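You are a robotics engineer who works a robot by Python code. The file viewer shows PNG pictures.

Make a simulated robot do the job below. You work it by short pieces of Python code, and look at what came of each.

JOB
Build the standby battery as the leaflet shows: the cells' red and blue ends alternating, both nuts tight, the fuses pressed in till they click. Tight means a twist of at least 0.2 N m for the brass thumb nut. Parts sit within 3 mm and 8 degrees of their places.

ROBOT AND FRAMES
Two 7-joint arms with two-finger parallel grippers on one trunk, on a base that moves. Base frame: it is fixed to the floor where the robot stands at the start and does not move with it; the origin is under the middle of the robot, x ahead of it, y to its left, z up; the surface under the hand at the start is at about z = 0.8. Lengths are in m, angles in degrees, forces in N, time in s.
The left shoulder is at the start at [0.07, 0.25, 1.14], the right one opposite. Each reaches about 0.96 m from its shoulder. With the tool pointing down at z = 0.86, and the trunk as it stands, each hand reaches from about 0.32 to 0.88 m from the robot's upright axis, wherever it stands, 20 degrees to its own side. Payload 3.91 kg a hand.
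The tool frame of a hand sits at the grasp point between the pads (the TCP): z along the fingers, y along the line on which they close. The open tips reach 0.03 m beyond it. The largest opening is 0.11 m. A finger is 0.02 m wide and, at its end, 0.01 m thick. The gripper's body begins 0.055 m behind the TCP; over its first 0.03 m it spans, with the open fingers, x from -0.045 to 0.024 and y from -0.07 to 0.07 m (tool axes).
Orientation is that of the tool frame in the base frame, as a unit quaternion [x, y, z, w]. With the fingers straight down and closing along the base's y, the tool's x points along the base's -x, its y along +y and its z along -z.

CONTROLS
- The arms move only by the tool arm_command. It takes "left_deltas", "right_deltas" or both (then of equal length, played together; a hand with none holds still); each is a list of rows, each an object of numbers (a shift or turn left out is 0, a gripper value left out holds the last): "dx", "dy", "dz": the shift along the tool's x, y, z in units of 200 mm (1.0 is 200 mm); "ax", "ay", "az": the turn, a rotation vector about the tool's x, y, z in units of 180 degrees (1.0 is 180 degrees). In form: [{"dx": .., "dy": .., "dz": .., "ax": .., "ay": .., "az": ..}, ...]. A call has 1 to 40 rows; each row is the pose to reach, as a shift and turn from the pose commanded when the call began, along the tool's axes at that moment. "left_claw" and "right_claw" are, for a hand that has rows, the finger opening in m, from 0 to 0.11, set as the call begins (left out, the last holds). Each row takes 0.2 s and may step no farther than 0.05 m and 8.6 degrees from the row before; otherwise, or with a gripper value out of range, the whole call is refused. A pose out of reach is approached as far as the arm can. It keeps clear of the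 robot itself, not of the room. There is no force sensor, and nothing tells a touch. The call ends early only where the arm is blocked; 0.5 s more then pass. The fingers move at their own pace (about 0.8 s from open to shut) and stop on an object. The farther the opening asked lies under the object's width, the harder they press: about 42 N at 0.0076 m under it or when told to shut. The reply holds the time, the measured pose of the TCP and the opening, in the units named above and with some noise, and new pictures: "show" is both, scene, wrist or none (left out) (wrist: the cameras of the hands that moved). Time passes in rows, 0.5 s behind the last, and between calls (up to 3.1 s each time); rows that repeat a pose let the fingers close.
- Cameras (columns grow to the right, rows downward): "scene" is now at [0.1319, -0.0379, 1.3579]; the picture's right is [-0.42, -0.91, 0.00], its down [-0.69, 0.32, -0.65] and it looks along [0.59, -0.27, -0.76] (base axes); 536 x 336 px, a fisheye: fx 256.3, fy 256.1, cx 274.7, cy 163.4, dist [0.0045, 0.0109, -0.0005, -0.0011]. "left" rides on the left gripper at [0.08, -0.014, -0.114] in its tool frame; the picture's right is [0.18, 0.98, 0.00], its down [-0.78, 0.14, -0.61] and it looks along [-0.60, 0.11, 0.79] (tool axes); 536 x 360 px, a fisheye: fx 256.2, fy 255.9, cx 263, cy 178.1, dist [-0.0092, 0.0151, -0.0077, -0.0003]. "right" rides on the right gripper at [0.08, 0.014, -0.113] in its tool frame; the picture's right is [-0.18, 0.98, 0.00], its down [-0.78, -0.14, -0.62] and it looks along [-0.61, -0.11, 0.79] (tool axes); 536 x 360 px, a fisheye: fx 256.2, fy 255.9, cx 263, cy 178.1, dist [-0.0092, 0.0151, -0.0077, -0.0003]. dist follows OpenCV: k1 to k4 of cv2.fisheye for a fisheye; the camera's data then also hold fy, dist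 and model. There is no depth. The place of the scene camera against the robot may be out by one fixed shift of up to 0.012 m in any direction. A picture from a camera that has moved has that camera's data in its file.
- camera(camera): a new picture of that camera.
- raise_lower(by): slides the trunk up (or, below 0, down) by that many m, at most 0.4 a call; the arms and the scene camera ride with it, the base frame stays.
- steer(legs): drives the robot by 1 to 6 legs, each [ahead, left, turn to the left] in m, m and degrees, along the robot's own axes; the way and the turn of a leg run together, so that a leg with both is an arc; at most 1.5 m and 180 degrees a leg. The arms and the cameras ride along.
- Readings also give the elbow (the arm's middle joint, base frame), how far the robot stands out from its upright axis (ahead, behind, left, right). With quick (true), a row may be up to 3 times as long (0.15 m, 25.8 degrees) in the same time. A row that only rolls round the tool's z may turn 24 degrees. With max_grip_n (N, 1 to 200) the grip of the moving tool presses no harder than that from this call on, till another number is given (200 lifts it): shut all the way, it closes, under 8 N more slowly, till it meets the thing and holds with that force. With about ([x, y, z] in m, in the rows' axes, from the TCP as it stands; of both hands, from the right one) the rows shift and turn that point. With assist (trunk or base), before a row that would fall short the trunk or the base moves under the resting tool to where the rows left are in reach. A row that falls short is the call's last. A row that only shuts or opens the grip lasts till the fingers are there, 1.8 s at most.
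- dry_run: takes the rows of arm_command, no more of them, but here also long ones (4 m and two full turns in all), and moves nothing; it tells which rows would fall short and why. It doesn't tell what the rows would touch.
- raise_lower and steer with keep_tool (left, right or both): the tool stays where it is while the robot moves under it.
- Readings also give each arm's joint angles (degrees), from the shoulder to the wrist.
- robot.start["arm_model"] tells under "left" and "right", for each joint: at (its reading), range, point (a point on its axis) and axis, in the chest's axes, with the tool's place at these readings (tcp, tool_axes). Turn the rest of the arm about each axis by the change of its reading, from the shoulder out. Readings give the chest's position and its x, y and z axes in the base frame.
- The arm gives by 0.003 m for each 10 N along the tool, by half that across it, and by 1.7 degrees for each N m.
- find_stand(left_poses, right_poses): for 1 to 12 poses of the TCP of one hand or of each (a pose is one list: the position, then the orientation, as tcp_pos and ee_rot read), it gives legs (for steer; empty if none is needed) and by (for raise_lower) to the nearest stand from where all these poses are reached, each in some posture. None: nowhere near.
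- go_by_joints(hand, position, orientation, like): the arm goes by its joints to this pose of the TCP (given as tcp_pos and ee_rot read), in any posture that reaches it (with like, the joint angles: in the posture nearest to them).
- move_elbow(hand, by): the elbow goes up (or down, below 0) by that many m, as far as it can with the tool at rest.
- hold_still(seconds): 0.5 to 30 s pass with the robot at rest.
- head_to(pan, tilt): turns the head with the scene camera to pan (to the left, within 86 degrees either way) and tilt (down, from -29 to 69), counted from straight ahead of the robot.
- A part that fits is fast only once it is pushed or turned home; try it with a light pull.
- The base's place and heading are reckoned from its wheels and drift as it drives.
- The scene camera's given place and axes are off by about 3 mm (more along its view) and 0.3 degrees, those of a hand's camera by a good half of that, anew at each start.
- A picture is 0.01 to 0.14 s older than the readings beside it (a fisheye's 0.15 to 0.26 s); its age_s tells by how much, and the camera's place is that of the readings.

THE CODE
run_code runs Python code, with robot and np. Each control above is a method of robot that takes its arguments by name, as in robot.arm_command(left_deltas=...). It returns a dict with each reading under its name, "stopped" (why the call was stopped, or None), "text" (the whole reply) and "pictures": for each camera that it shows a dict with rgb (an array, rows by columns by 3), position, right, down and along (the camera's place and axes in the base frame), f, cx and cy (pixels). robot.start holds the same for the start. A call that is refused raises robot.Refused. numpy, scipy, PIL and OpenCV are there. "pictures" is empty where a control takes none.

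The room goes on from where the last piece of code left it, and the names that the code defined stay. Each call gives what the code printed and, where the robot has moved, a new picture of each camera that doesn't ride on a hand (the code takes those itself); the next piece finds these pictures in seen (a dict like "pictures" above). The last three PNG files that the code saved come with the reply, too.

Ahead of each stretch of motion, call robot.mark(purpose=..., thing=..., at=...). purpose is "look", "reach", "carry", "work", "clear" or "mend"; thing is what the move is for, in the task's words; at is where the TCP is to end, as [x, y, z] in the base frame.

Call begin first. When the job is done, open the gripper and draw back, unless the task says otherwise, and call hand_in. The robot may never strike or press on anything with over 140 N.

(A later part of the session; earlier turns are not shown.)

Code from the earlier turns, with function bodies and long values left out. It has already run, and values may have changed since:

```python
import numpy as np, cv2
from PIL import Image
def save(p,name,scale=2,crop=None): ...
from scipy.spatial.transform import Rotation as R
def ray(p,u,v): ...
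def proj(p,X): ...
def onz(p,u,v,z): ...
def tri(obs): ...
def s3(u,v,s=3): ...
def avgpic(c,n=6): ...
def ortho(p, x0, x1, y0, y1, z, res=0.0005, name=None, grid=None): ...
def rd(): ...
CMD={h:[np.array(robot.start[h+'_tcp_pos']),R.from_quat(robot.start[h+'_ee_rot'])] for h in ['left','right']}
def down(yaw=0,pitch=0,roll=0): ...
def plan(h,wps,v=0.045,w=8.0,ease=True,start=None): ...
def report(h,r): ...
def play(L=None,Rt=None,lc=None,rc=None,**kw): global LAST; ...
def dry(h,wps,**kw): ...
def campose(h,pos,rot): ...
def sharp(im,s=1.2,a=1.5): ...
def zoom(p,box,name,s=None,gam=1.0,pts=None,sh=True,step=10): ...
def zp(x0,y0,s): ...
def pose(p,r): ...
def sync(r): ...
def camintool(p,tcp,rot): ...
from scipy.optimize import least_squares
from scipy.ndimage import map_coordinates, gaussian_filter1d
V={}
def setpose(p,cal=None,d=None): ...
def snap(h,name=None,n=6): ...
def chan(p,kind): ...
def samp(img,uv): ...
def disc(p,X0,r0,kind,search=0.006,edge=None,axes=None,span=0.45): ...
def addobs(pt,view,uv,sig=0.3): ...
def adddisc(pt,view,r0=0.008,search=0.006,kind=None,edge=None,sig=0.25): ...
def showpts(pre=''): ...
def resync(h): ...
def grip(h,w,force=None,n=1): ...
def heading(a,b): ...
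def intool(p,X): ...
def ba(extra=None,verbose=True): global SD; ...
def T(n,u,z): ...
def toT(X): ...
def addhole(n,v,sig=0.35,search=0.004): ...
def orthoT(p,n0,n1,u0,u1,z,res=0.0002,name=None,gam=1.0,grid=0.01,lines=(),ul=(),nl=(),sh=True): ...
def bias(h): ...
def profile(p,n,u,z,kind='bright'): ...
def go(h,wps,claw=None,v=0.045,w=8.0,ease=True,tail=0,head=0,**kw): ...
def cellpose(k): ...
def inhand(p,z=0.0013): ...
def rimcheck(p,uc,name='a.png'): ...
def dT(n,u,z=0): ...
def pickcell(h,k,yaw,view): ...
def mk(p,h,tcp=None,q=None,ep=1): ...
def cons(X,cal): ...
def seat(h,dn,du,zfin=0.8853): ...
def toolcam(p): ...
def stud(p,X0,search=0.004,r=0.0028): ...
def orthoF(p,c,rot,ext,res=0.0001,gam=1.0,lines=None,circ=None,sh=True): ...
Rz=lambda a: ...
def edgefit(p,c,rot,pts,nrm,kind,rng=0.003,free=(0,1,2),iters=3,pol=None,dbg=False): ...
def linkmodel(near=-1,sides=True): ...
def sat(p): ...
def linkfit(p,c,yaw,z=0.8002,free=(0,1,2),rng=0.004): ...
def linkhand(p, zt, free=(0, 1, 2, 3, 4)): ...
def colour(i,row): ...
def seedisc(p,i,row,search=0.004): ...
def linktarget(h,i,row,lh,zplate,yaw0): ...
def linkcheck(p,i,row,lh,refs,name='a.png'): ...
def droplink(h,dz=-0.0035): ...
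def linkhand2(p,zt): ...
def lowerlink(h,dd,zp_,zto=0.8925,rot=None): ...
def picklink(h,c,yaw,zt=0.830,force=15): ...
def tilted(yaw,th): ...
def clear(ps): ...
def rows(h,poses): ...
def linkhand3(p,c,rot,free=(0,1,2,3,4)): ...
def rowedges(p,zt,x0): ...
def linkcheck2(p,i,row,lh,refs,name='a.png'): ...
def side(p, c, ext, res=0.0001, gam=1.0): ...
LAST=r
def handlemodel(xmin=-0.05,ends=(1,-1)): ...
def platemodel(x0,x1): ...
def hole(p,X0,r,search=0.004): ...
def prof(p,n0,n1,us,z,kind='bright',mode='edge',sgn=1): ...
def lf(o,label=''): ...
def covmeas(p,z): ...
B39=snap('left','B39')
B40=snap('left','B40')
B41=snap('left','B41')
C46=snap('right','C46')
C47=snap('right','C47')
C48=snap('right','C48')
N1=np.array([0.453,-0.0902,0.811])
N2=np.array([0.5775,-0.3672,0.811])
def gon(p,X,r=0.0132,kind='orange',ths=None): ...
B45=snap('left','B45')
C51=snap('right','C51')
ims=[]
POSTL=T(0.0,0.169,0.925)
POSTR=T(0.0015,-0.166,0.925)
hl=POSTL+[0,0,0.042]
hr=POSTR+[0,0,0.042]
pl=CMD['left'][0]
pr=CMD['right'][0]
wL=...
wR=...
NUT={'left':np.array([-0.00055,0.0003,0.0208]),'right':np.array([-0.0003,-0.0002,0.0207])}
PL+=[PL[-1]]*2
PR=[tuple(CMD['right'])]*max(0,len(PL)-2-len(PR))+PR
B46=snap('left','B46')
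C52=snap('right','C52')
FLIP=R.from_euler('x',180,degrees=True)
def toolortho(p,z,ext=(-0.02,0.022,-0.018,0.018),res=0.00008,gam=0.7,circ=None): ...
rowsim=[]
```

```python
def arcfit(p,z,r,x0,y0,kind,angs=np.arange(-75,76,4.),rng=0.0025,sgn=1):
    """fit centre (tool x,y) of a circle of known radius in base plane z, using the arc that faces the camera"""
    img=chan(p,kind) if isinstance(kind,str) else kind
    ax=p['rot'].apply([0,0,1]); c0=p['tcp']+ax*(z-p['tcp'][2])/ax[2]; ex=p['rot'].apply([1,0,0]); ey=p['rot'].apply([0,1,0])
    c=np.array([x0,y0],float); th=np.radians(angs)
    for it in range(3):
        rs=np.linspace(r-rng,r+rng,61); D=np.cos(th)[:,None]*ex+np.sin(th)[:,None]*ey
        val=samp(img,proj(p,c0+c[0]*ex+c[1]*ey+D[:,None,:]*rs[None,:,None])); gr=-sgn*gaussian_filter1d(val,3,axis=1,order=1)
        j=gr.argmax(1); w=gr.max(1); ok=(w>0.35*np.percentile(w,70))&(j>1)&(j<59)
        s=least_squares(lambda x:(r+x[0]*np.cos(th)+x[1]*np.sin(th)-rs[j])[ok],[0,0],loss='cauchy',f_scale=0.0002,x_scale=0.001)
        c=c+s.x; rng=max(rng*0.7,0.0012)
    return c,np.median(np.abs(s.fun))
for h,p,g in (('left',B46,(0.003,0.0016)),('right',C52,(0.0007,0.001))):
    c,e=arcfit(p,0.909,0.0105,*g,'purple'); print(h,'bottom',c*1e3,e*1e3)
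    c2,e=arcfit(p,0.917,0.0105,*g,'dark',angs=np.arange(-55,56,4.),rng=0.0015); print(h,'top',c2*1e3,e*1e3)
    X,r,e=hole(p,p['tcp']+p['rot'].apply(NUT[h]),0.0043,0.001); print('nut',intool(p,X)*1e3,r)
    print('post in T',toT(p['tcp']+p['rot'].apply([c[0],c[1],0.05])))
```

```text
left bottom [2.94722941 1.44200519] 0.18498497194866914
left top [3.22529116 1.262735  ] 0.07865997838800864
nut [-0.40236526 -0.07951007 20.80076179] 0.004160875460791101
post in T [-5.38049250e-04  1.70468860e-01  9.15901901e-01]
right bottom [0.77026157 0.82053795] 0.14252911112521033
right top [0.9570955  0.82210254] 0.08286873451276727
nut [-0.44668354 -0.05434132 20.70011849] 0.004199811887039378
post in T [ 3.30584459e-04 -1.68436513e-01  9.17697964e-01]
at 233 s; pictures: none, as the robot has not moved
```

```python
rL=CMD['left'][1]; rR=CMD['right'][1]
pl=CMD['left'][0]+rL.apply([0.0035,0.00135,0]); pr=CMD['right'][0]+rR.apply([0.0013,0.0009,0])
pl[2]=pr[2]=0.961
robot.mark(purpose='carry',thing='brass thumb nuts',at=[float(pr[0]),float(pr[1]),0.953])
PL=plan('left',[(pl,rL,0.004),(pl+[0,0,-0.008],rL,0.003)]); PR=plan('right',[(pr,rR,0.004),(pr+[0,0,-0.008],rR,0.003)])
play(L=PL+[PL[-1]],Rt=PR)
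B47=snap('left','B47'); C53=snap('right','C53')
def nutview(pp,name='a.png'):
    rowsim=[]
    for h,p in pp:
        rowsim.append(np.hstack([toolortho(p,0.909,circ=[(0,0,0.0105)]),toolortho(p,0.925,circ=[(0,0,0.003)]),toolortho(p,p['tcp'][2]-NUT[h][2],circ=[(0,0,0.0133),(0,0,0.0043)])]))
    Image.fromarray(np.vstack(rowsim)).save(name)
nutview((('left',B47),('right',C53)))
```

```text
left t 235.0 pos [0.6351 0.1584 0.9543] err mm [0.2 0.  1.3] rot err [ 0.17  0.15 -0.  ] w 0.0264 J [66.5, 59.9, -74.6, 125.4, -102.5, 92.7, 157.9] 
right t 235.0 pos [ 0.574  -0.1757  0.9552] err mm [-1.   0.1  2.2] rot err [-0.05 -0.16 -0.13] w 0.0243 J [85.6, 31.6, -96.7, 119.1, -98.0, 84.0, -159.0]
at 235 s; pictures: scene, a.png
```

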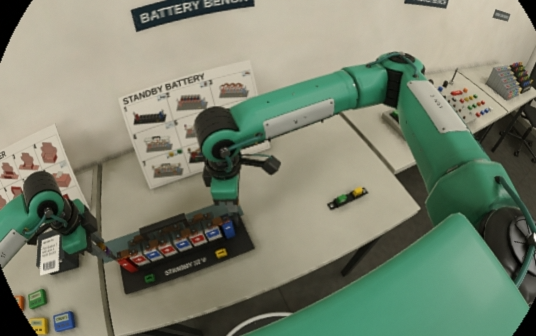

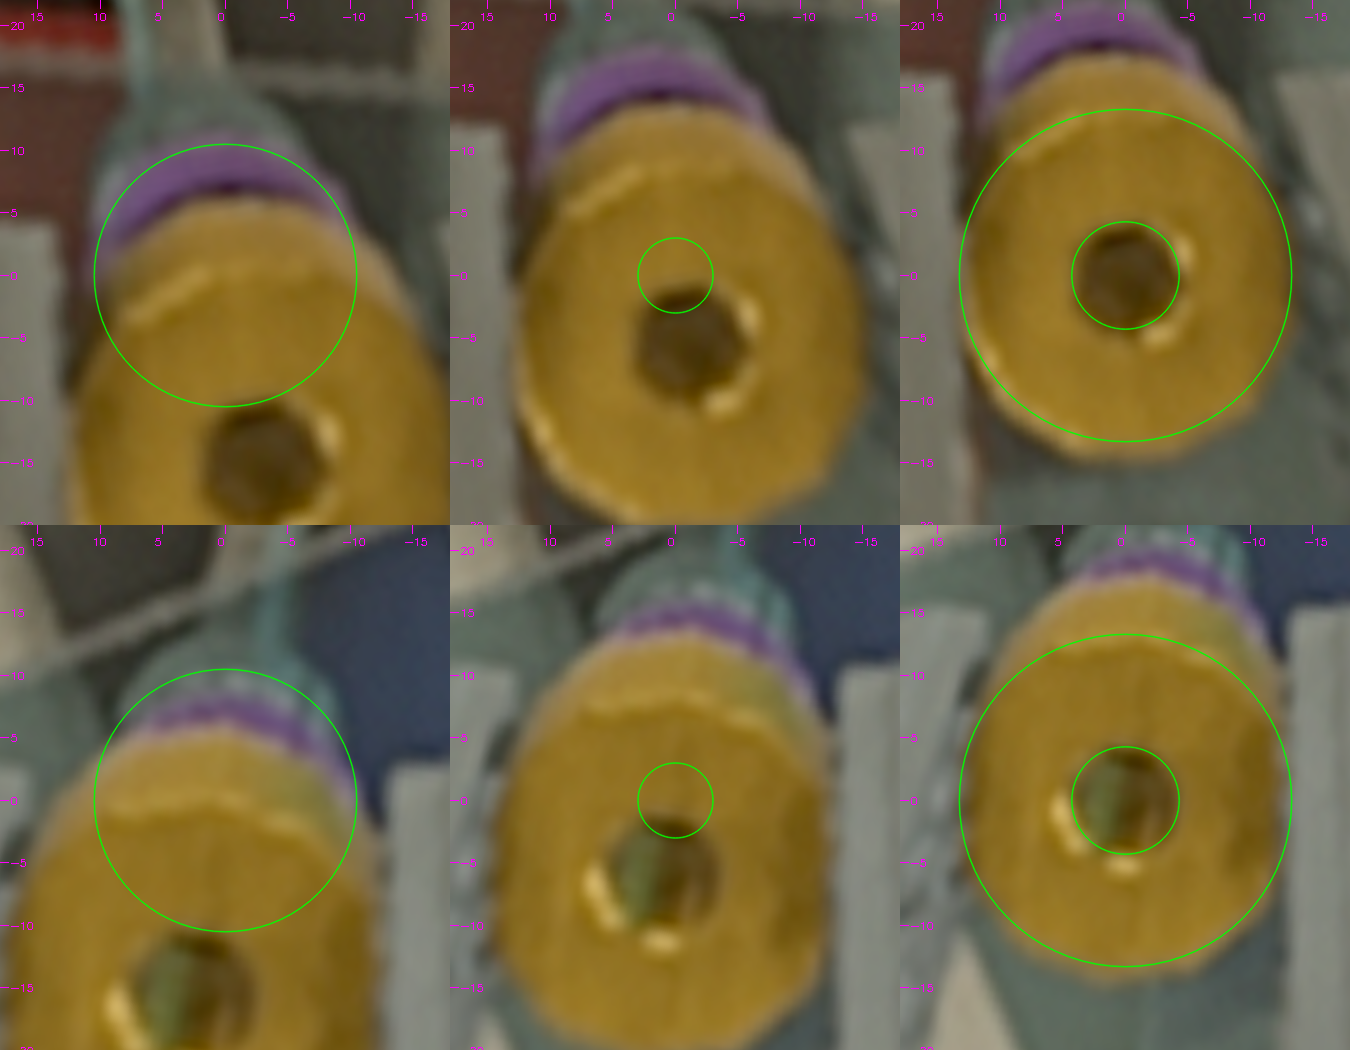

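```python
def postmeas(h,p,g=(0,0),angs=np.arange(-50,51,3.)):
    c,e=arcfit(p,0.909,0.0105,*g,'purple',angs=angs)
    X,r,e2=hole(p,p['tcp']+p['rot'].apply(NUT[h]),0.0043,0.001)
    print(h,'spacer',np.round(c*1e3,2),round(e*1e3,2),'nut',np.round(intool(p,X)*1e3,2),'post in T',np.round(toT(p['tcp']+p['rot'].apply([c[0],c[1],0.04]))*1e3,1))
    return c
postmeas('left',B47); postmeas('right',C53,(-0.002,0))
print(C52['tcp'],C53['tcp'],rR.inv().apply(C53['tcp']-C52['tcp']))
zoom(C53,(235,70,300,175),'a.png',9,0.7);zoom(C52,(235,70,300,175),'b.png',9,0.7);
```

```text
left spacer [0.46 0.08] 0.2 nut [-0.44  0.07 20.8 ] post in T [  1.3 173.2 914.3]
right spacer [-1.93 -0.34] 0.09 nut [-0.1  -0.07 20.7 ] post in T [ 4.000e-01 -1.653e+02  9.152e+02]
[ 0.5759 -0.1772  0.9677] [ 0.574  -0.1757  0.9552] [-0.00022319  0.00241043  0.0125    ]
a.png origin 235 70 scale 9
b.png origin 235 70 scale 9
at 235 s; pictures: a.png, b.png
```

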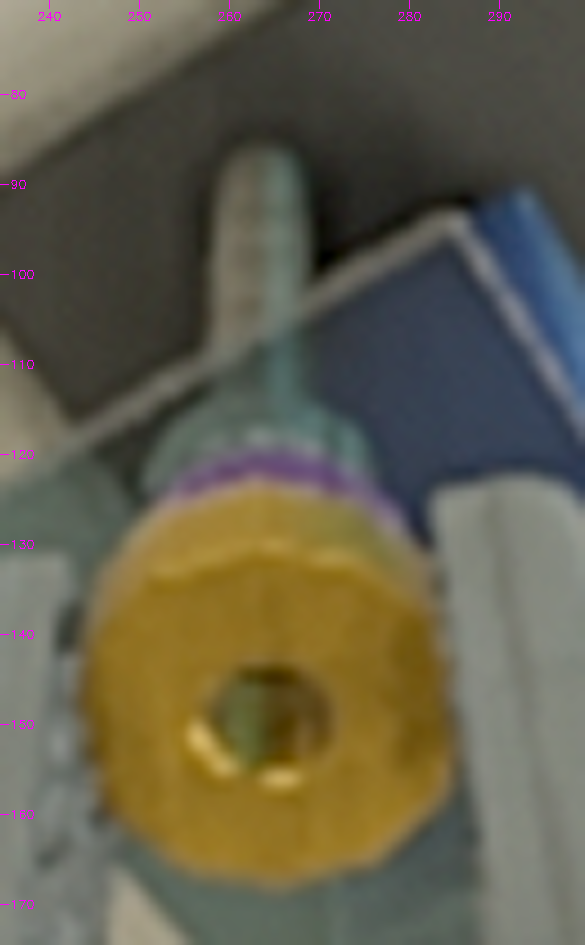

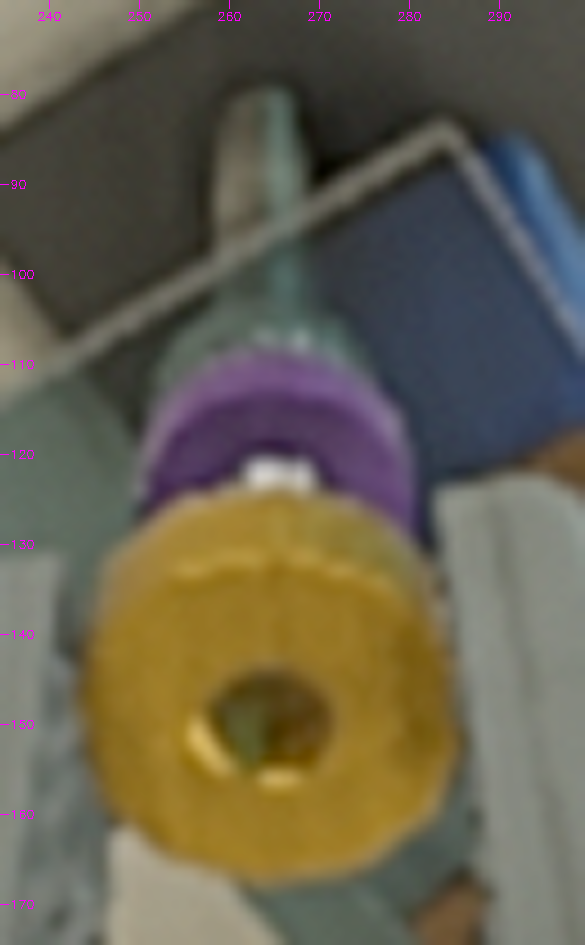

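```python
pl=CMD['left'][0]+rL.apply([0.0004,0,0]); pr=CMD['right'][0]+rR.apply([-0.0013,-0.0002,0])
PL=[(pl,rL),(pl+[0,0,-0.0012],rL),(pl+[0,0,-0.0025],rL),(pl+[0,0,-0.0025],rL)]
PR=[(pr,rR),(pr+[0,0,-0.0012],rR),(pr+[0,0,-0.0025],rR),(pr+[0,0,-0.0025],rR)]
play(L=PL,Rt=PR)
B48=snap('left','B48'); C54=snap('right','C54')
nutview((('left',B48),('right',C54)))
postmeas('left',B48); postmeas('right',C54,(-0.001,0))
```

```text
left t 236.0 pos [0.634  0.1594 0.9532] err mm [-0.9  0.6  2.7] rot err [ 0.09  0.08 -0.  ] w 0.0264 J [66.1, 60.0, -74.8, 125.3, -102.9, 92.3, 157.8] 
right t 236.0 pos [ 0.5739 -0.1764  0.9549] err mm [-2.  -1.6  4.4] rot err [-0.2  -0.11 -0.03] w 0.0244 J [85.6, 31.4, -96.8, 118.9, -98.0, 84.0, -159.1] 
left spacer [-0.4   0.74] 0.12 nut [-3.25  0.16 20.8 ] post in T [8.000e-01 1.732e+02 9.132e+02]
right spacer [-1.46 -0.4 ] 0.18 nut [-0.13 -0.06 20.7 ] post in T [ 2.000e-01 -1.666e+02  9.149e+02]
at 236 s; pictures: scene, a.png
```

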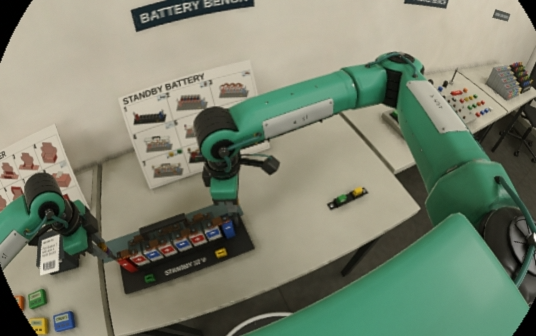

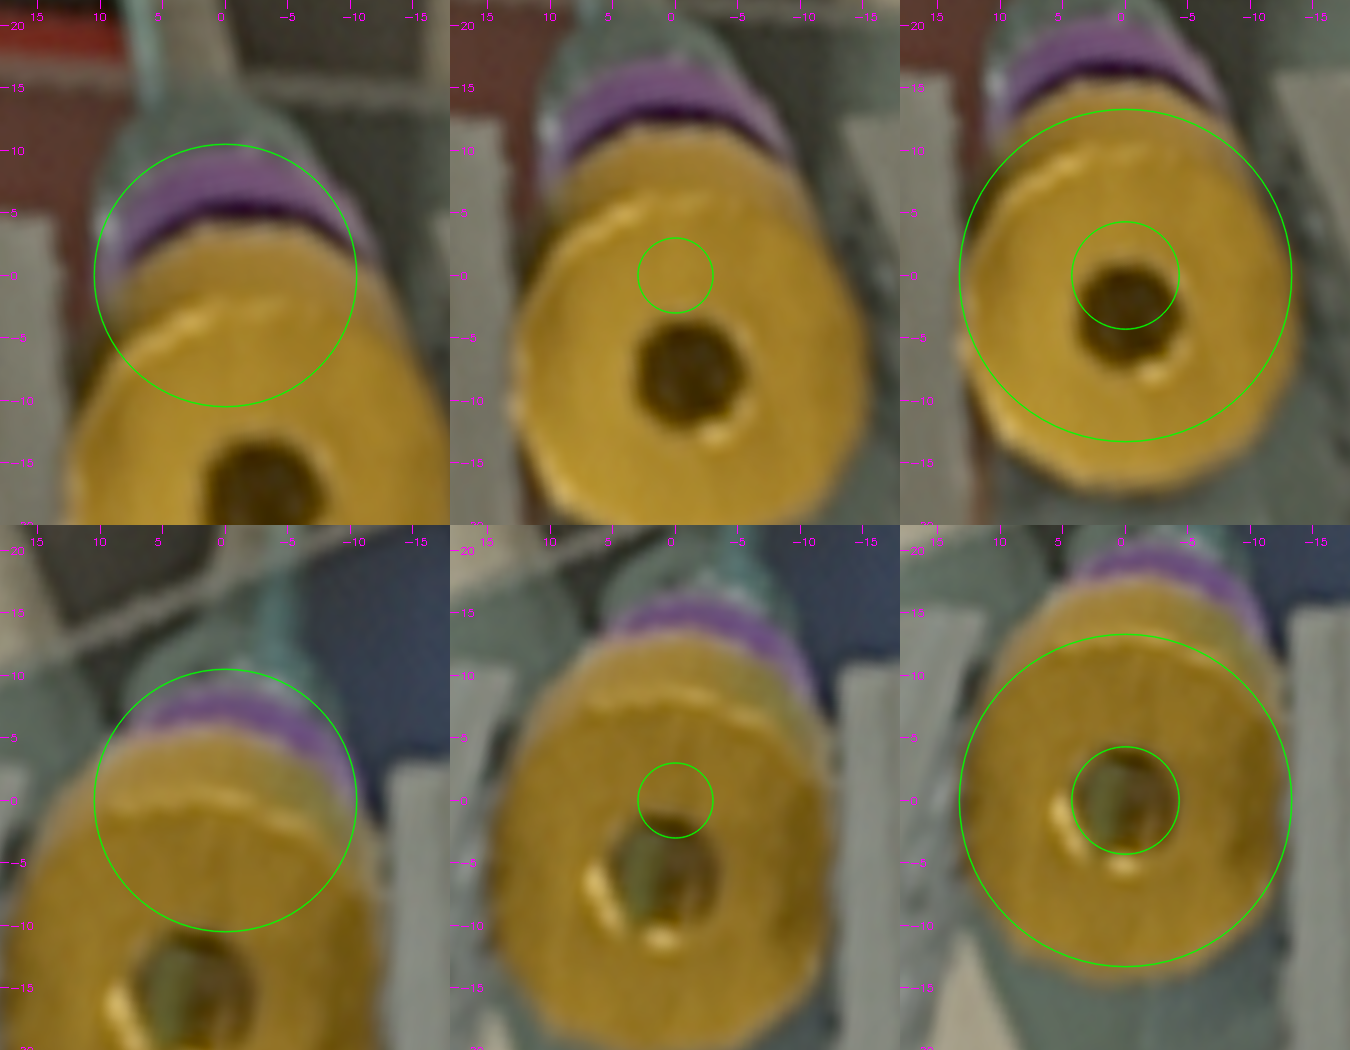

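```python
def depthmodel(p,uv):
    out=[]
    for u,v in uv:
        X=onz(p,u,v,0.806); t=toT(X); d=ray(p,u,v)
        if d[2]>-0.25: out.append(None); continue
        if abs(t[1])<0.19 and -0.082<t[0]<-0.036: out.append(X); continue
        Xt=onz(p,u,v,0.799); t=toT(Xt)
        if t[0]<-0.20: out.append(onz(p,u,v,0.15)); continue
        if abs(t[1])>0.175 and t[0]<0.22 or 0.035<t[0]<0.22: out.append(onz(p,u,v,0.803)); continue
        if t[0]>0.25 and -0.41<t[1]<0.03:
            a=np.array([0.842,0,0.799]); b=np.array([0.77,-0.41,0.799]); e=(b-a)/np.linalg.norm(b-a); up=np.array([0.985*0.3,-0.174*0.3,0.95]); nn=np.cross(e,up)
            out.append(p['position']+d*((a-p['position'])@nn)/(d@nn)); continue
        out.append(None)
    return out
def relpose(p,q,dbg=None):
    g0=cv2.cvtColor(p['rgb'].astype(np.uint8),cv2.COLOR_RGB2GRAY); g1=cv2.cvtColor(q['rgb'].astype(np.uint8),cv2.COLOR_RGB2GRAY)
    m=np.zeros_like(g0); cv2.circle(m,(263,178),265,255,-1); m[178:,90:470]=0; m[112:,190:345]=0; m[260:]=0
    f=cv2.goodFeaturesToTrack(g0,400,0.005,4,mask=m)
    f1,st,er=cv2.calcOpticalFlowPyrLK(g0,g1,f,None,winSize=(11,11),maxLevel=3)
    ok=st[:,0]==1; a=f[ok,0]; b=f1[ok,0]; Xs=depthmodel(p,a); k=[i for i,x in enumerate(Xs) if x is not None]
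    Xs=np.array([Xs[i] for i in k]); a=a[k]; b=b[k]
    def res(x):
        r=R.from_rotvec(x[3:]); c=dict(p); c['position']=p['tcp']+x[:3]+r.apply(p['position']-p['tcp'])
        for kk in ('right','down','along'): c[kk]=r.apply(p[kk])
        return (proj(c,Xs)-b).ravel()
    s=least_squares(res,np.zeros(6),loss='cauchy',f_scale=0.12,x_scale=0.001)
    e=np.abs(s.fun).reshape(-1,2).max(1)
    if dbg:
        im=cv2.resize(p['rgb'].astype(np.uint8),None,fx=2,fy=2)
        for (u,v),ee in zip(a,e): cv2.circle(im,(int(u*2),int(v*2)),3,(0,255,0) if ee<0.3 else (255,0,0),1)
        Image.fromarray(im).save(dbg)
    print('n',len(a),'inl',(e<0.3).sum(),'tool shift mm',np.round(p['rot'].inv().apply(s.x[:3])*1e3,2),'rot',np.round(np.degrees(p['rot'].inv().apply(s.x[3:])),2))
    return s.x
relpose(C52,C53,'a.png'); relpose(C53,C54); relpose(B46,B47,'b.png'); relpose(B47,B48);
```

```text
n 174 inl 133 tool shift mm [ 3.8   1.64 11.67] rot [ 0.25 -0.07  0.01]
n 172 inl 169 tool shift mm [-0.78 -0.12  0.46] rot [-0.01  0.08 -0.03]
n 148 inl 27 tool shift mm [3.27 1.18 7.73] rot [-0.25  0.13  0.14]
n 104 inl 62 tool shift mm [-0.18 -1.03  1.14] rot [-0.11 -0.04  0.07]
at 236 s; pictures: a.png, b.png
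```

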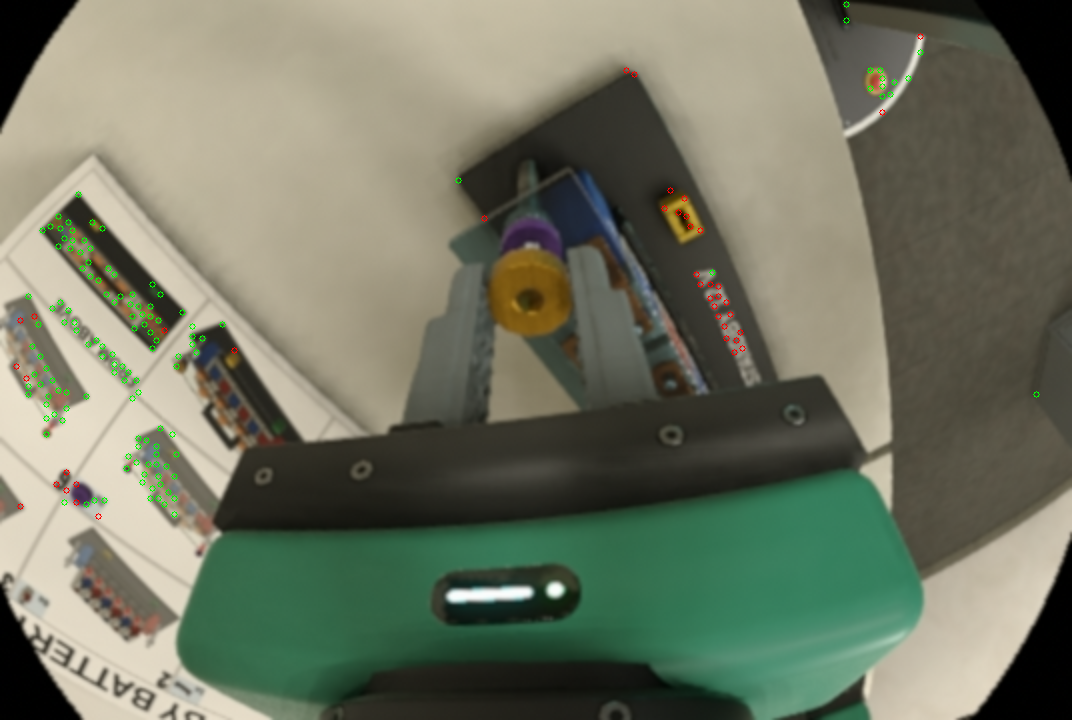

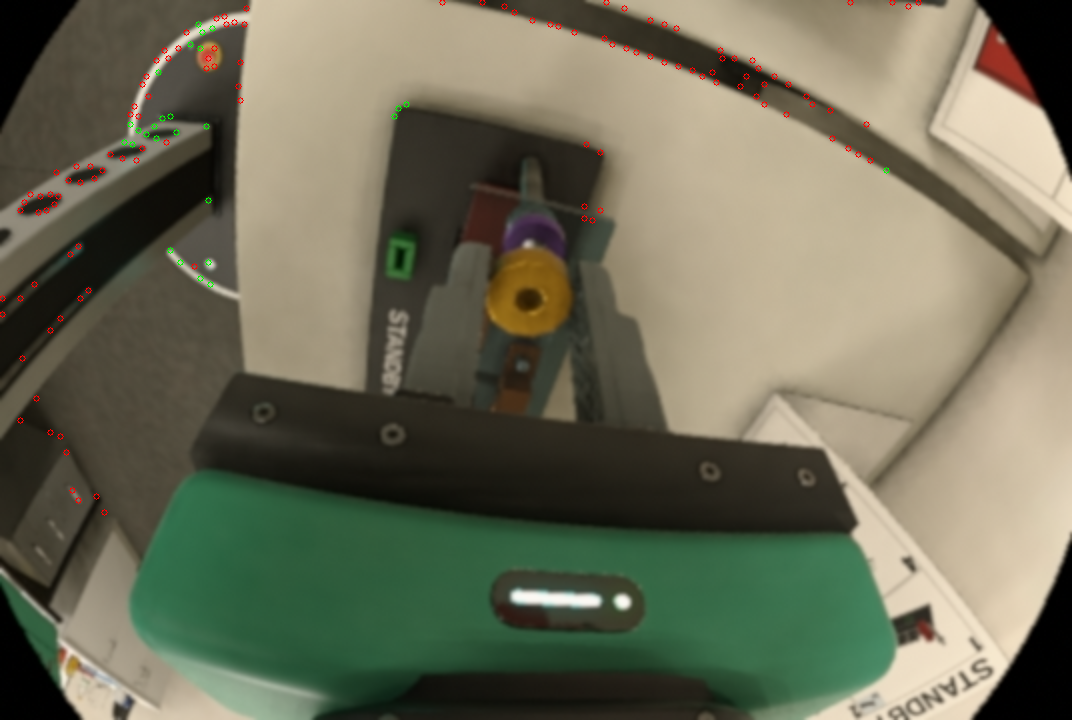

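```python
ims=[]
for h,ps in (('left',(B45,B46,B47,B48)),('right',(C51,C52,C53,C54))):
    row=[]
    for p in ps:
        q=toolcam(p)
        im=orthoF(q,[0,0,0.0208],FLIP,(-0.02,0.028,-0.016,0.016),0.00008,gam=0.8)
        for x in (0.0175,0.0128,0,-0.015): im[int((0.028-x)/0.00008),::5]=(0,255,0)
        row.append(im)
    ims.append(np.hstack(row))
Image.fromarray(np.vstack(ims)).save('a.png')
```

```text
at 236 s; pictures: a.png
```

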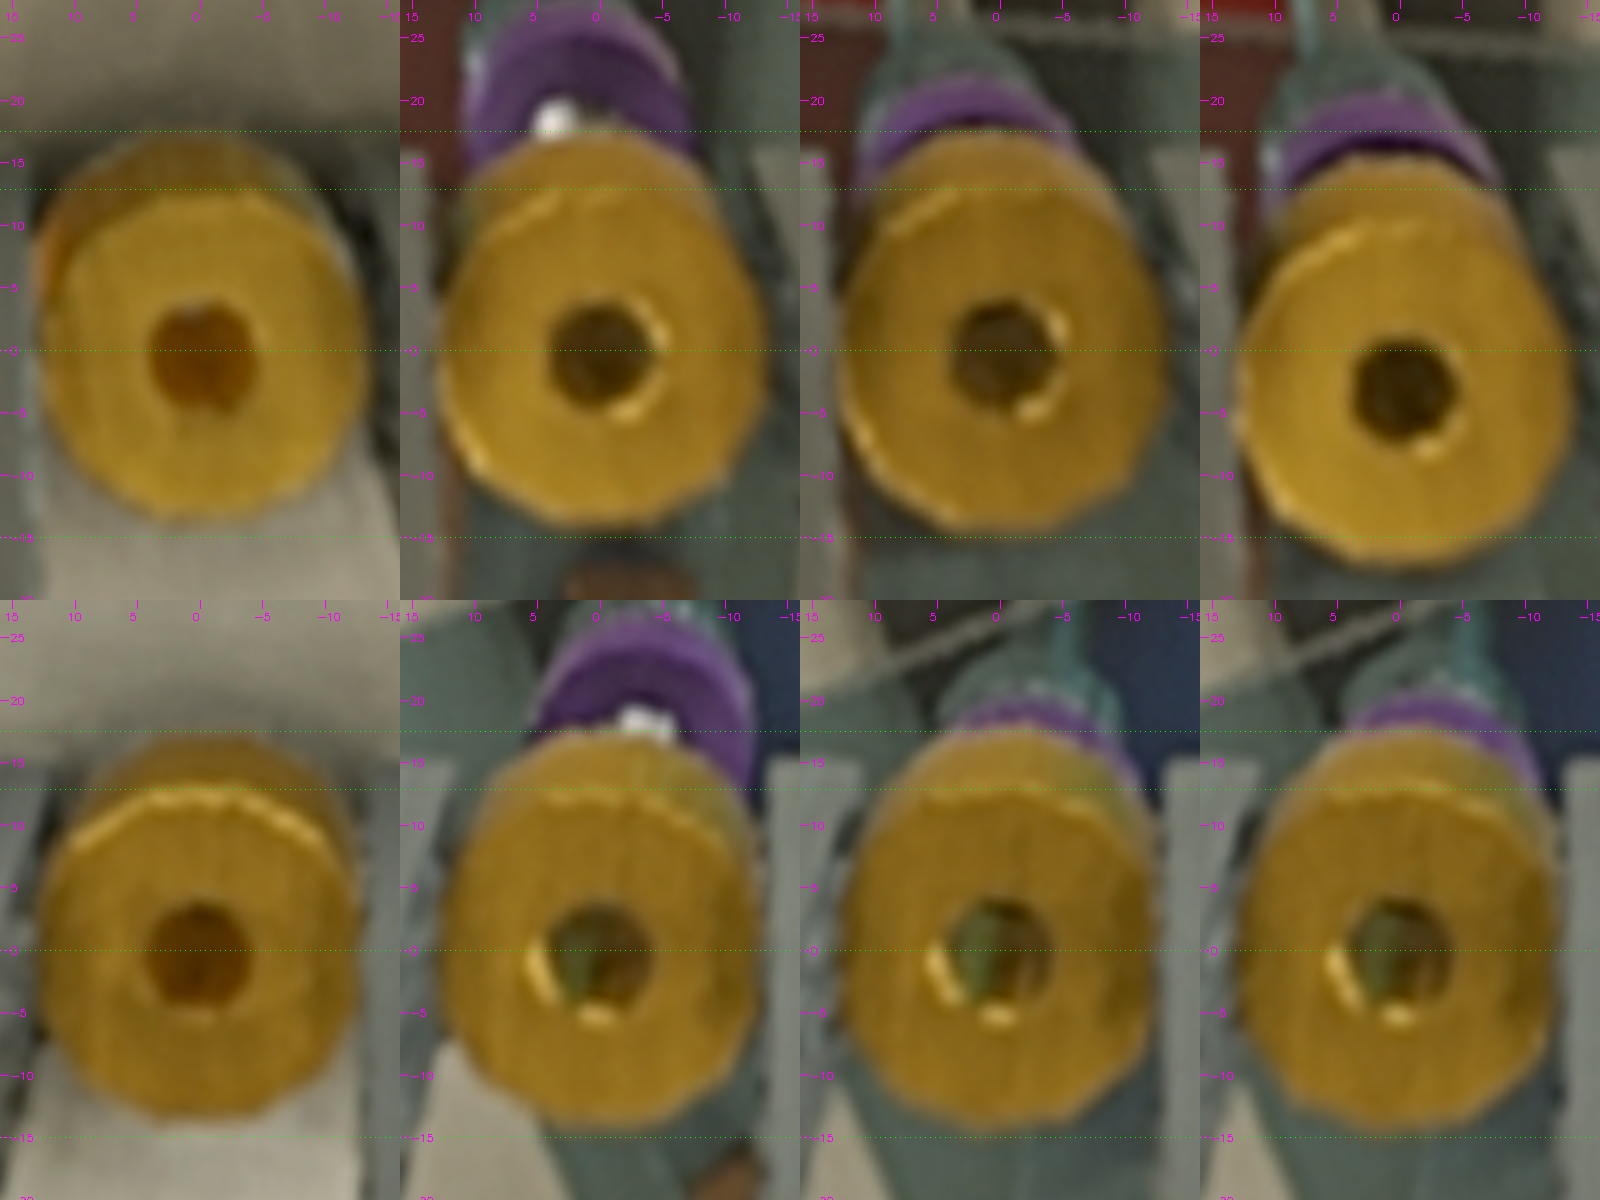

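```python
robot.mark(purpose='mend',thing='brass thumb nuts',at=[float(x) for x in CMD['right'][0]+[0,0,0.005]])
pl=CMD['left'][0].copy(); pl[2]=0.9535
pr=CMD['right'][0]+rR.apply([-0.0003,-0.0001,0]); pr[2]=0.956
play(L=[(pl,rL)]*3,Rt=[(pr,rR)]*3,lc=0.0,rc=0.0,max_grip_n=22)
B49=snap('left','B49'); C55=snap('right','C55')
def cmpview(Ls,Rs,name='a.png'):
    ims=[]
    for ps in (Ls,Rs):
        row=[]
        for p in ps:
            im=orthoF(toolcam(p),[0,0,0.0208],FLIP,(-0.022,0.028,-0.018,0.018),0.00009,gam=0.8)
            for x in (0.0175,0.0128,0,-0.015): im[int((0.028-x)/0.00009),::5]=(0,255,0)
            im[::5,int(0.018/0.00009)]=(0,255,0)
            row.append(im)
        if row: ims.append(np.hstack(row))
    Image.fromarray(np.vstack(ims)).save(name)
cmpview((B47,B48,B49),(C53,C54,C55))
postmeas('left',B49); postmeas('right',C55,(-0.001,0))
relpose(C54,C55); relpose(B48,B49);
```

```text
left t 237.0 pos [0.634  0.1594 0.9532] err mm [-0.9  0.6 -0.3] rot err [ 0.17  0.15 -0.08] w 0.0263 J [66.1, 60.0, -74.7, 125.6, -102.8, 92.4, 158.0] 
right t 237.0 pos [ 0.5753 -0.1744  0.9582] err mm [-0.8  0.2  2.2] rot err [-0.26 -0.01 -0.03] w 0.0244 J [85.7, 31.3, -96.6, 119.0, -97.8, 84.2, -159.0] 
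left spacer [-0.37  0.79] 0.15 nut [-3.21  0.06 20.79] post in T [8.000e-01 1.733e+02 9.132e+02]
right spacer [-1.43 -0.69] 0.12 nut [-0.23 -0.07 20.7 ] post in T [   1.5 -164.6  918.2]
n 172 inl 167 tool shift mm [-1.39  0.26 -0.99] rot [-0.07  0.06 -0.02]
n 118 inl 103 tool shift mm [ 0.05  0.1  -0.07] rot [ 0.05 -0.01  0.  ]
at 237 s; pictures: scene, a.png
```

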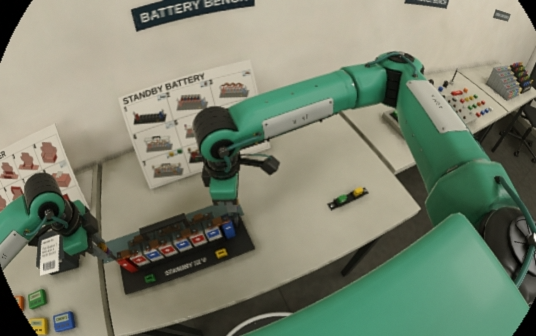

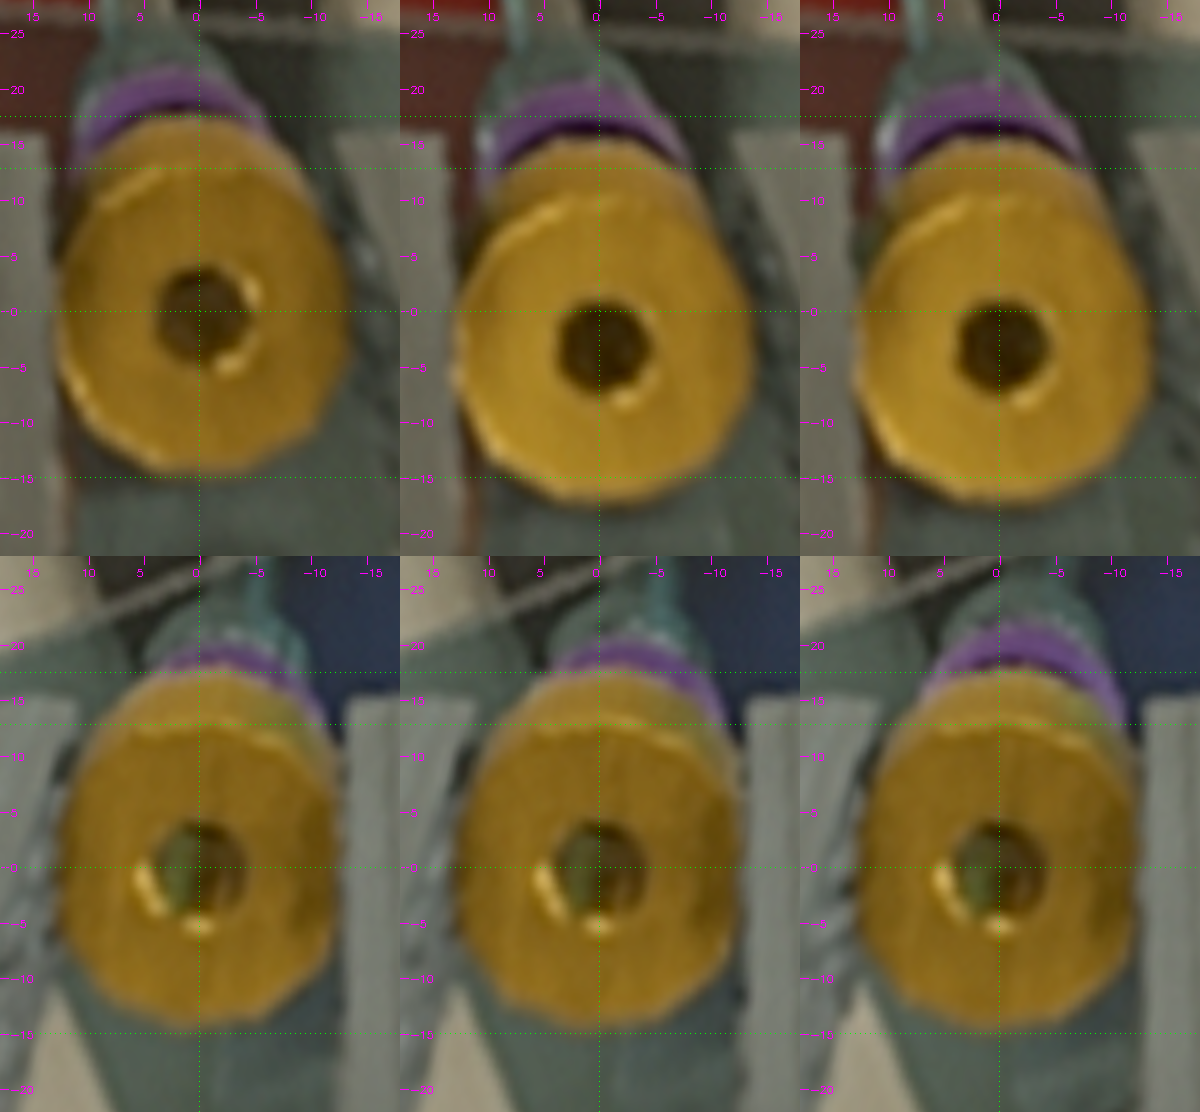

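```python
YAW={'left':264.,'right':57.}
OFF={'left':np.array([-0.0008,0.0001,0]),'right':np.array([-0.0003,-0.0001,0])}
AX={'left':CMD['left'][0]+rL.apply(OFF['left']+[0.0005,0.0006,0]),'right':CMD['right'][0]+rR.apply(OFF['right']+[-0.0005,-0.0005,0])}
def spose(h,yaw,z):
    r=down(yaw); p=AX[h]-r.apply(OFF[h]); p[2]=z; return (p,r)
robot.mark(purpose='work',thing='brass thumb nuts',at=[float(x) for x in spose('right',-33,0.951)[0]])
PL=[spose('left',264,0.9535),spose('left',264,0.952)]+[spose('left',264-7.5*i,0.952-0.0015*i/12) for i in range(1,13)]
PR=[spose('right',57,0.956),spose('right',57,0.954)]+[spose('right',57-7.5*i,max(0.953-0.0005*i,0.9515)) for i in range(1,13)]
play(L=PL+[PL[-1]],Rt=PR)
YAW={'left':174.,'right':-33.}
B50=snap('left','B50'); C56=snap('right','C56')
cmpview((B47,B49,B50),(C54,C55,C56))
postmeas('left',B50); postmeas('right',C56,(-0.001,0))
```

```text
left t 240.2 pos [0.6367 0.1566 0.9514] err mm [ 0.3 -1.8  0.9] rot err [-0.2   0.47  0.16] w 0.0263 J [69.2, 60.3, -78.1, 125.2, -101.7, 90.4, 68.2] 
right t 240.2 pos [ 0.5762 -0.176   0.9526] err mm [-0.7 -2.   1.1] rot err [-0.03 -0.11 -0.1 ] w 0.0244 J [81.6, 31.5, -92.6, 118.7, -100.0, 87.4, -69.6] 
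left spacer [ 0.62 -0.81] 0.14 nut [-3.62  0.46 20.82] post in T [  3.5 171.8 911.4]
right spacer [2.04 0.2 ] 0.17 nut [-1.14 -0.2  20.7 ] post in T [-3.000e-01 -1.659e+02  9.126e+02]
at 240 s; pictures: scene, a.png
```

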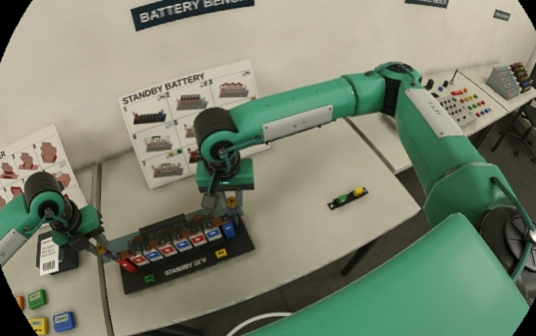

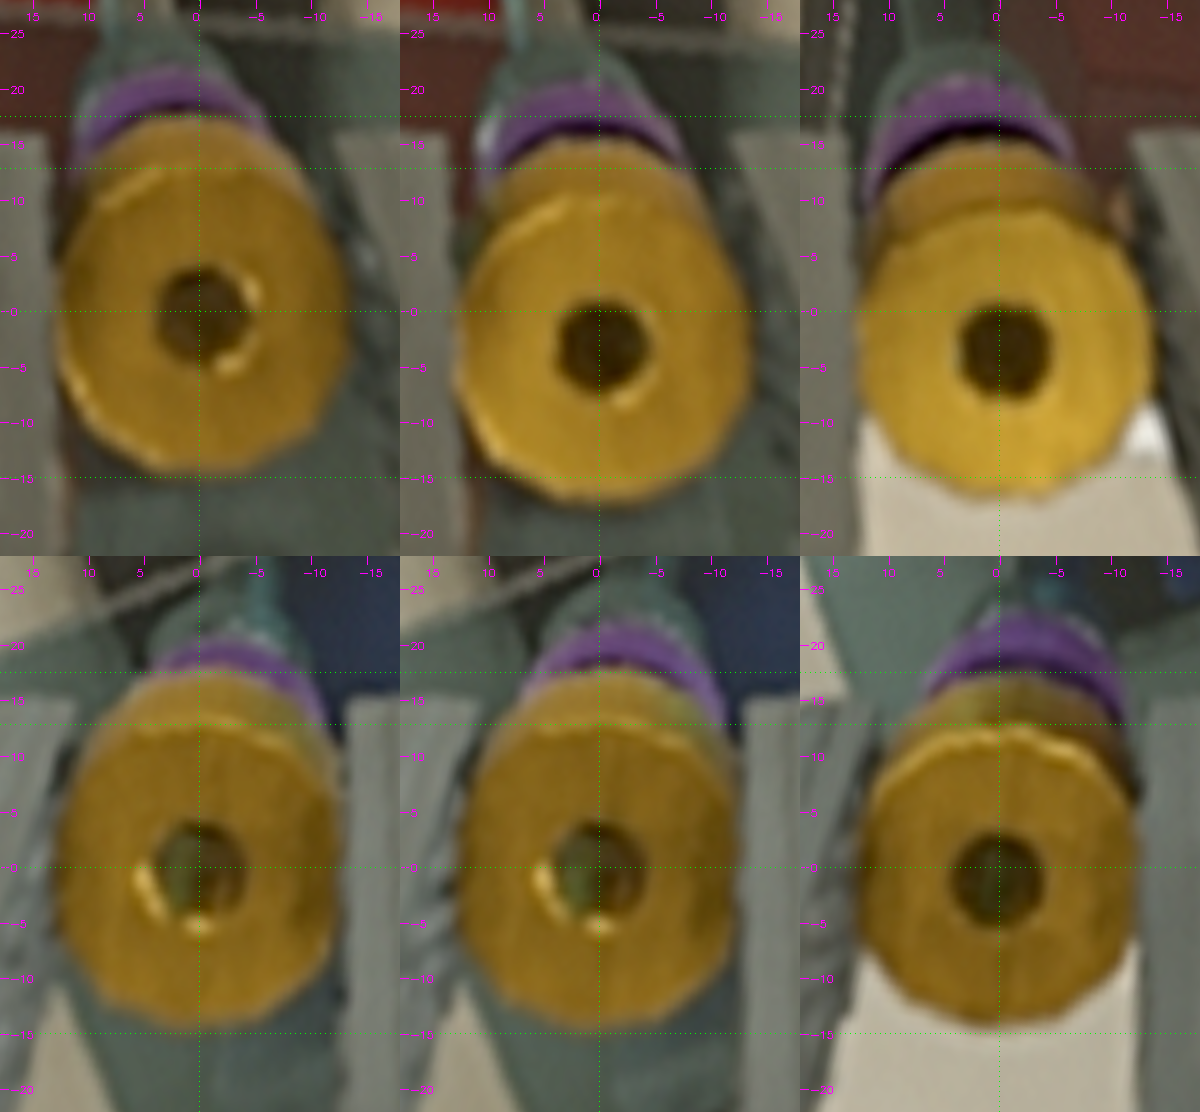

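```python
S=snap('scene','S_n1',n=16)
Image.fromarray(np.hstack([side(V[k],T(0,u,0.91),(-0.04,0.055,-0.03,0.03),res=0.00015,gam=0.7) for u,k in ((0.1685,'S_sp2'),(0.1685,'S_n1'),(-0.1675,'S_sp1'),(-0.1675,'S_n1'))])).save('a.png')
Image.fromarray(np.hstack([zoom(B50,(225,95,305,185),None,9,0.7),zoom(C56,(225,95,305,185),None,9,0.7)])).save('b.png')
save(C56,'c.png',2)
```

```text
None origin 225 95 scale 9
None origin 225 95 scale 9
at 240 s; pictures: a.png, b.png, c.png
```

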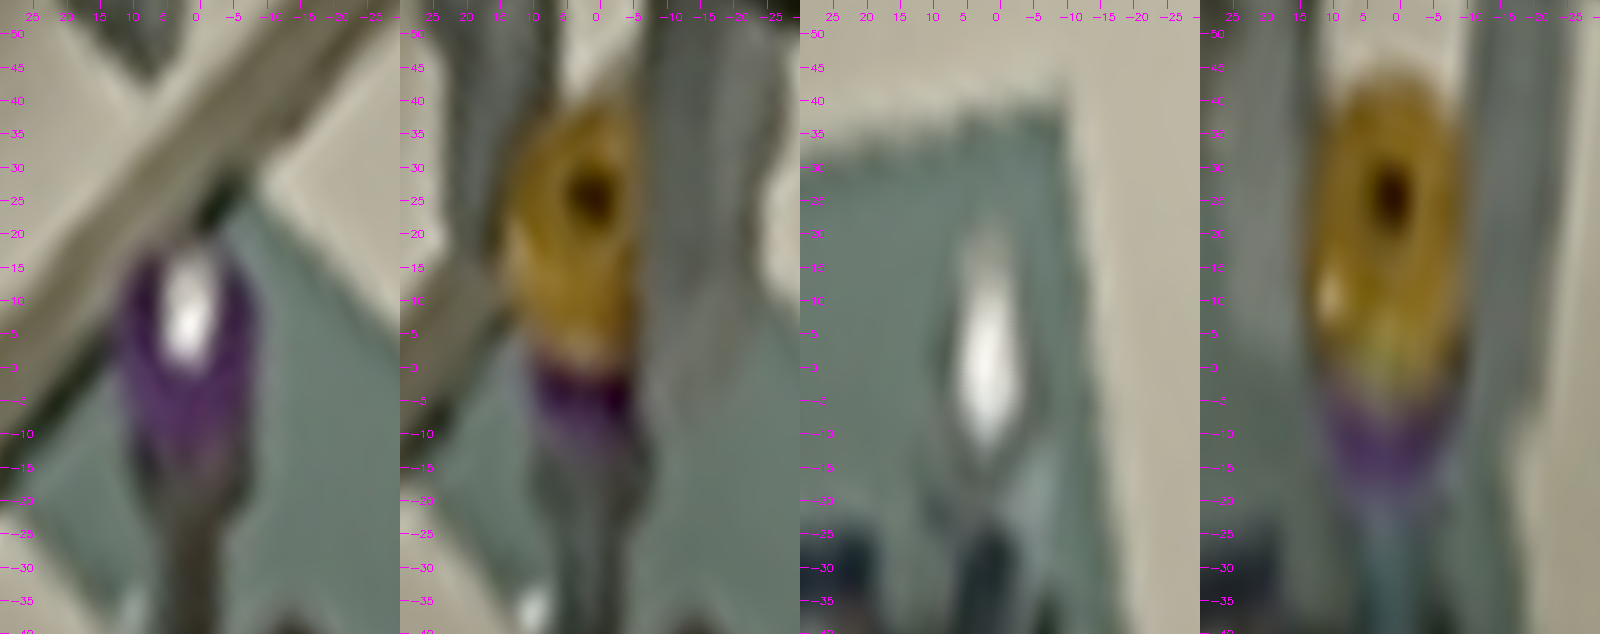

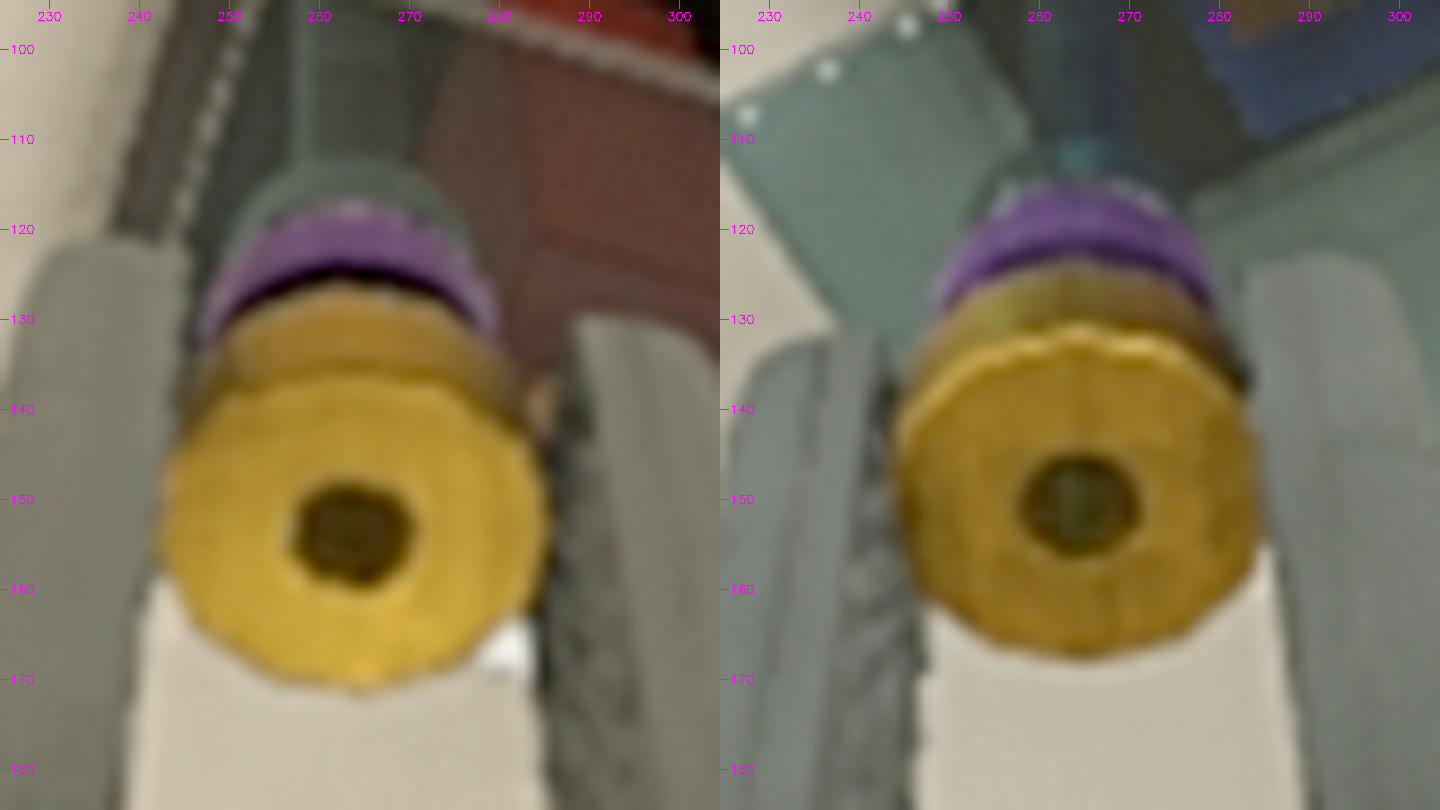

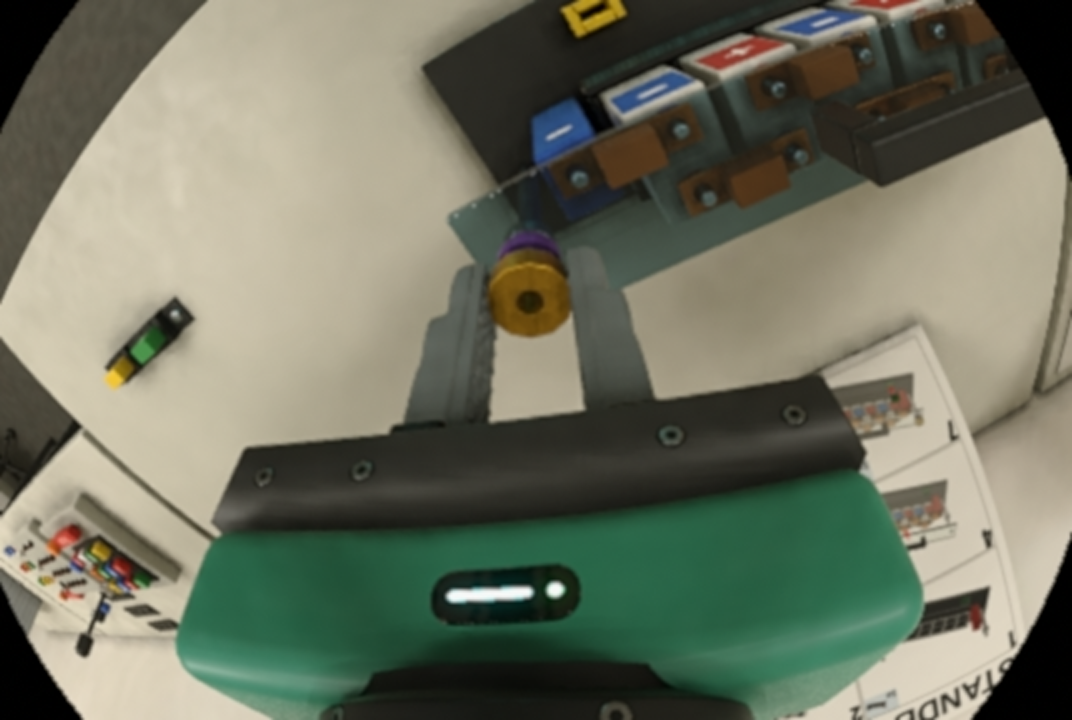

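```python
def stackview(p,axis,z0=0.885,z1=0.945,r=0.0105,w=0.008,res=0.0001):
    d=p['position']-axis; d[2]=0; d/=np.linalg.norm(d)
    zs=np.arange(z1,z0,-res); th=np.arange(-w,w,res)/r; e=np.cross([0,0,1],d)
    W=axis*[1,1,0]+r*(np.cos(th)[None,:,None]*d-np.sin(th)[None,:,None]*e)+zs[:,None,None]*np.array([0,0,1.])
    uv=proj(p,W).astype(np.float32)
    im=cv2.remap((255*(sharp(p['rgb'],1.2,0.8)/255.)**0.7).astype(np.uint8),uv[...,0],uv[...,1],cv2.INTER_CUBIC)
    for z in np.arange(np.ceil(z0*200)/200,z1,0.005):
        rr=int(round((z1-z)/res)); cv2.line(im,(0,rr),(8,rr),(255,0,255),1); cv2.putText(im,'%d'%round(z*1000),(10,rr+4),0,0.35,(255,0,255),1)
    return im
def axof(p,x,y): return p['tcp']+p['rot'].apply([x*1e-3,y*1e-3,0.04])
Lr=[stackview(B39,T(-0.0007,0.1704,0.9)),stackview(B40,T(0.0007,0.169,0.9)),stackview(B41,axof(B41,-1.45,0)),stackview(B46,axof(B46,3.1,1.35)),stackview(B47,axof(B47,0.46,0.08)),stackview(B49,axof(B49,-0.4,0.8)),stackview(B50,axof(B50,0.6,-0.8))]
Rr=[stackview(C46,T(0.0013,-0.1671,0.9)),stackview(C47,axof(C47,-0.96,0)),stackview(C48,axof(C48,-0.96,0)),stackview(C52,axof(C52,0.85,0.8)),stackview(C54,axof(C54,-1.46,-0.4)),stackview(C55,axof(C55,-1.43,-0.7)),stackview(C56,axof(C56,2.0,0.2))]
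Image.fromarray(np.vstack([np.hstack(Lr),np.hstack(Rr)])).save('a.png')
```

```text
at 240 s; pictures: a.png
```

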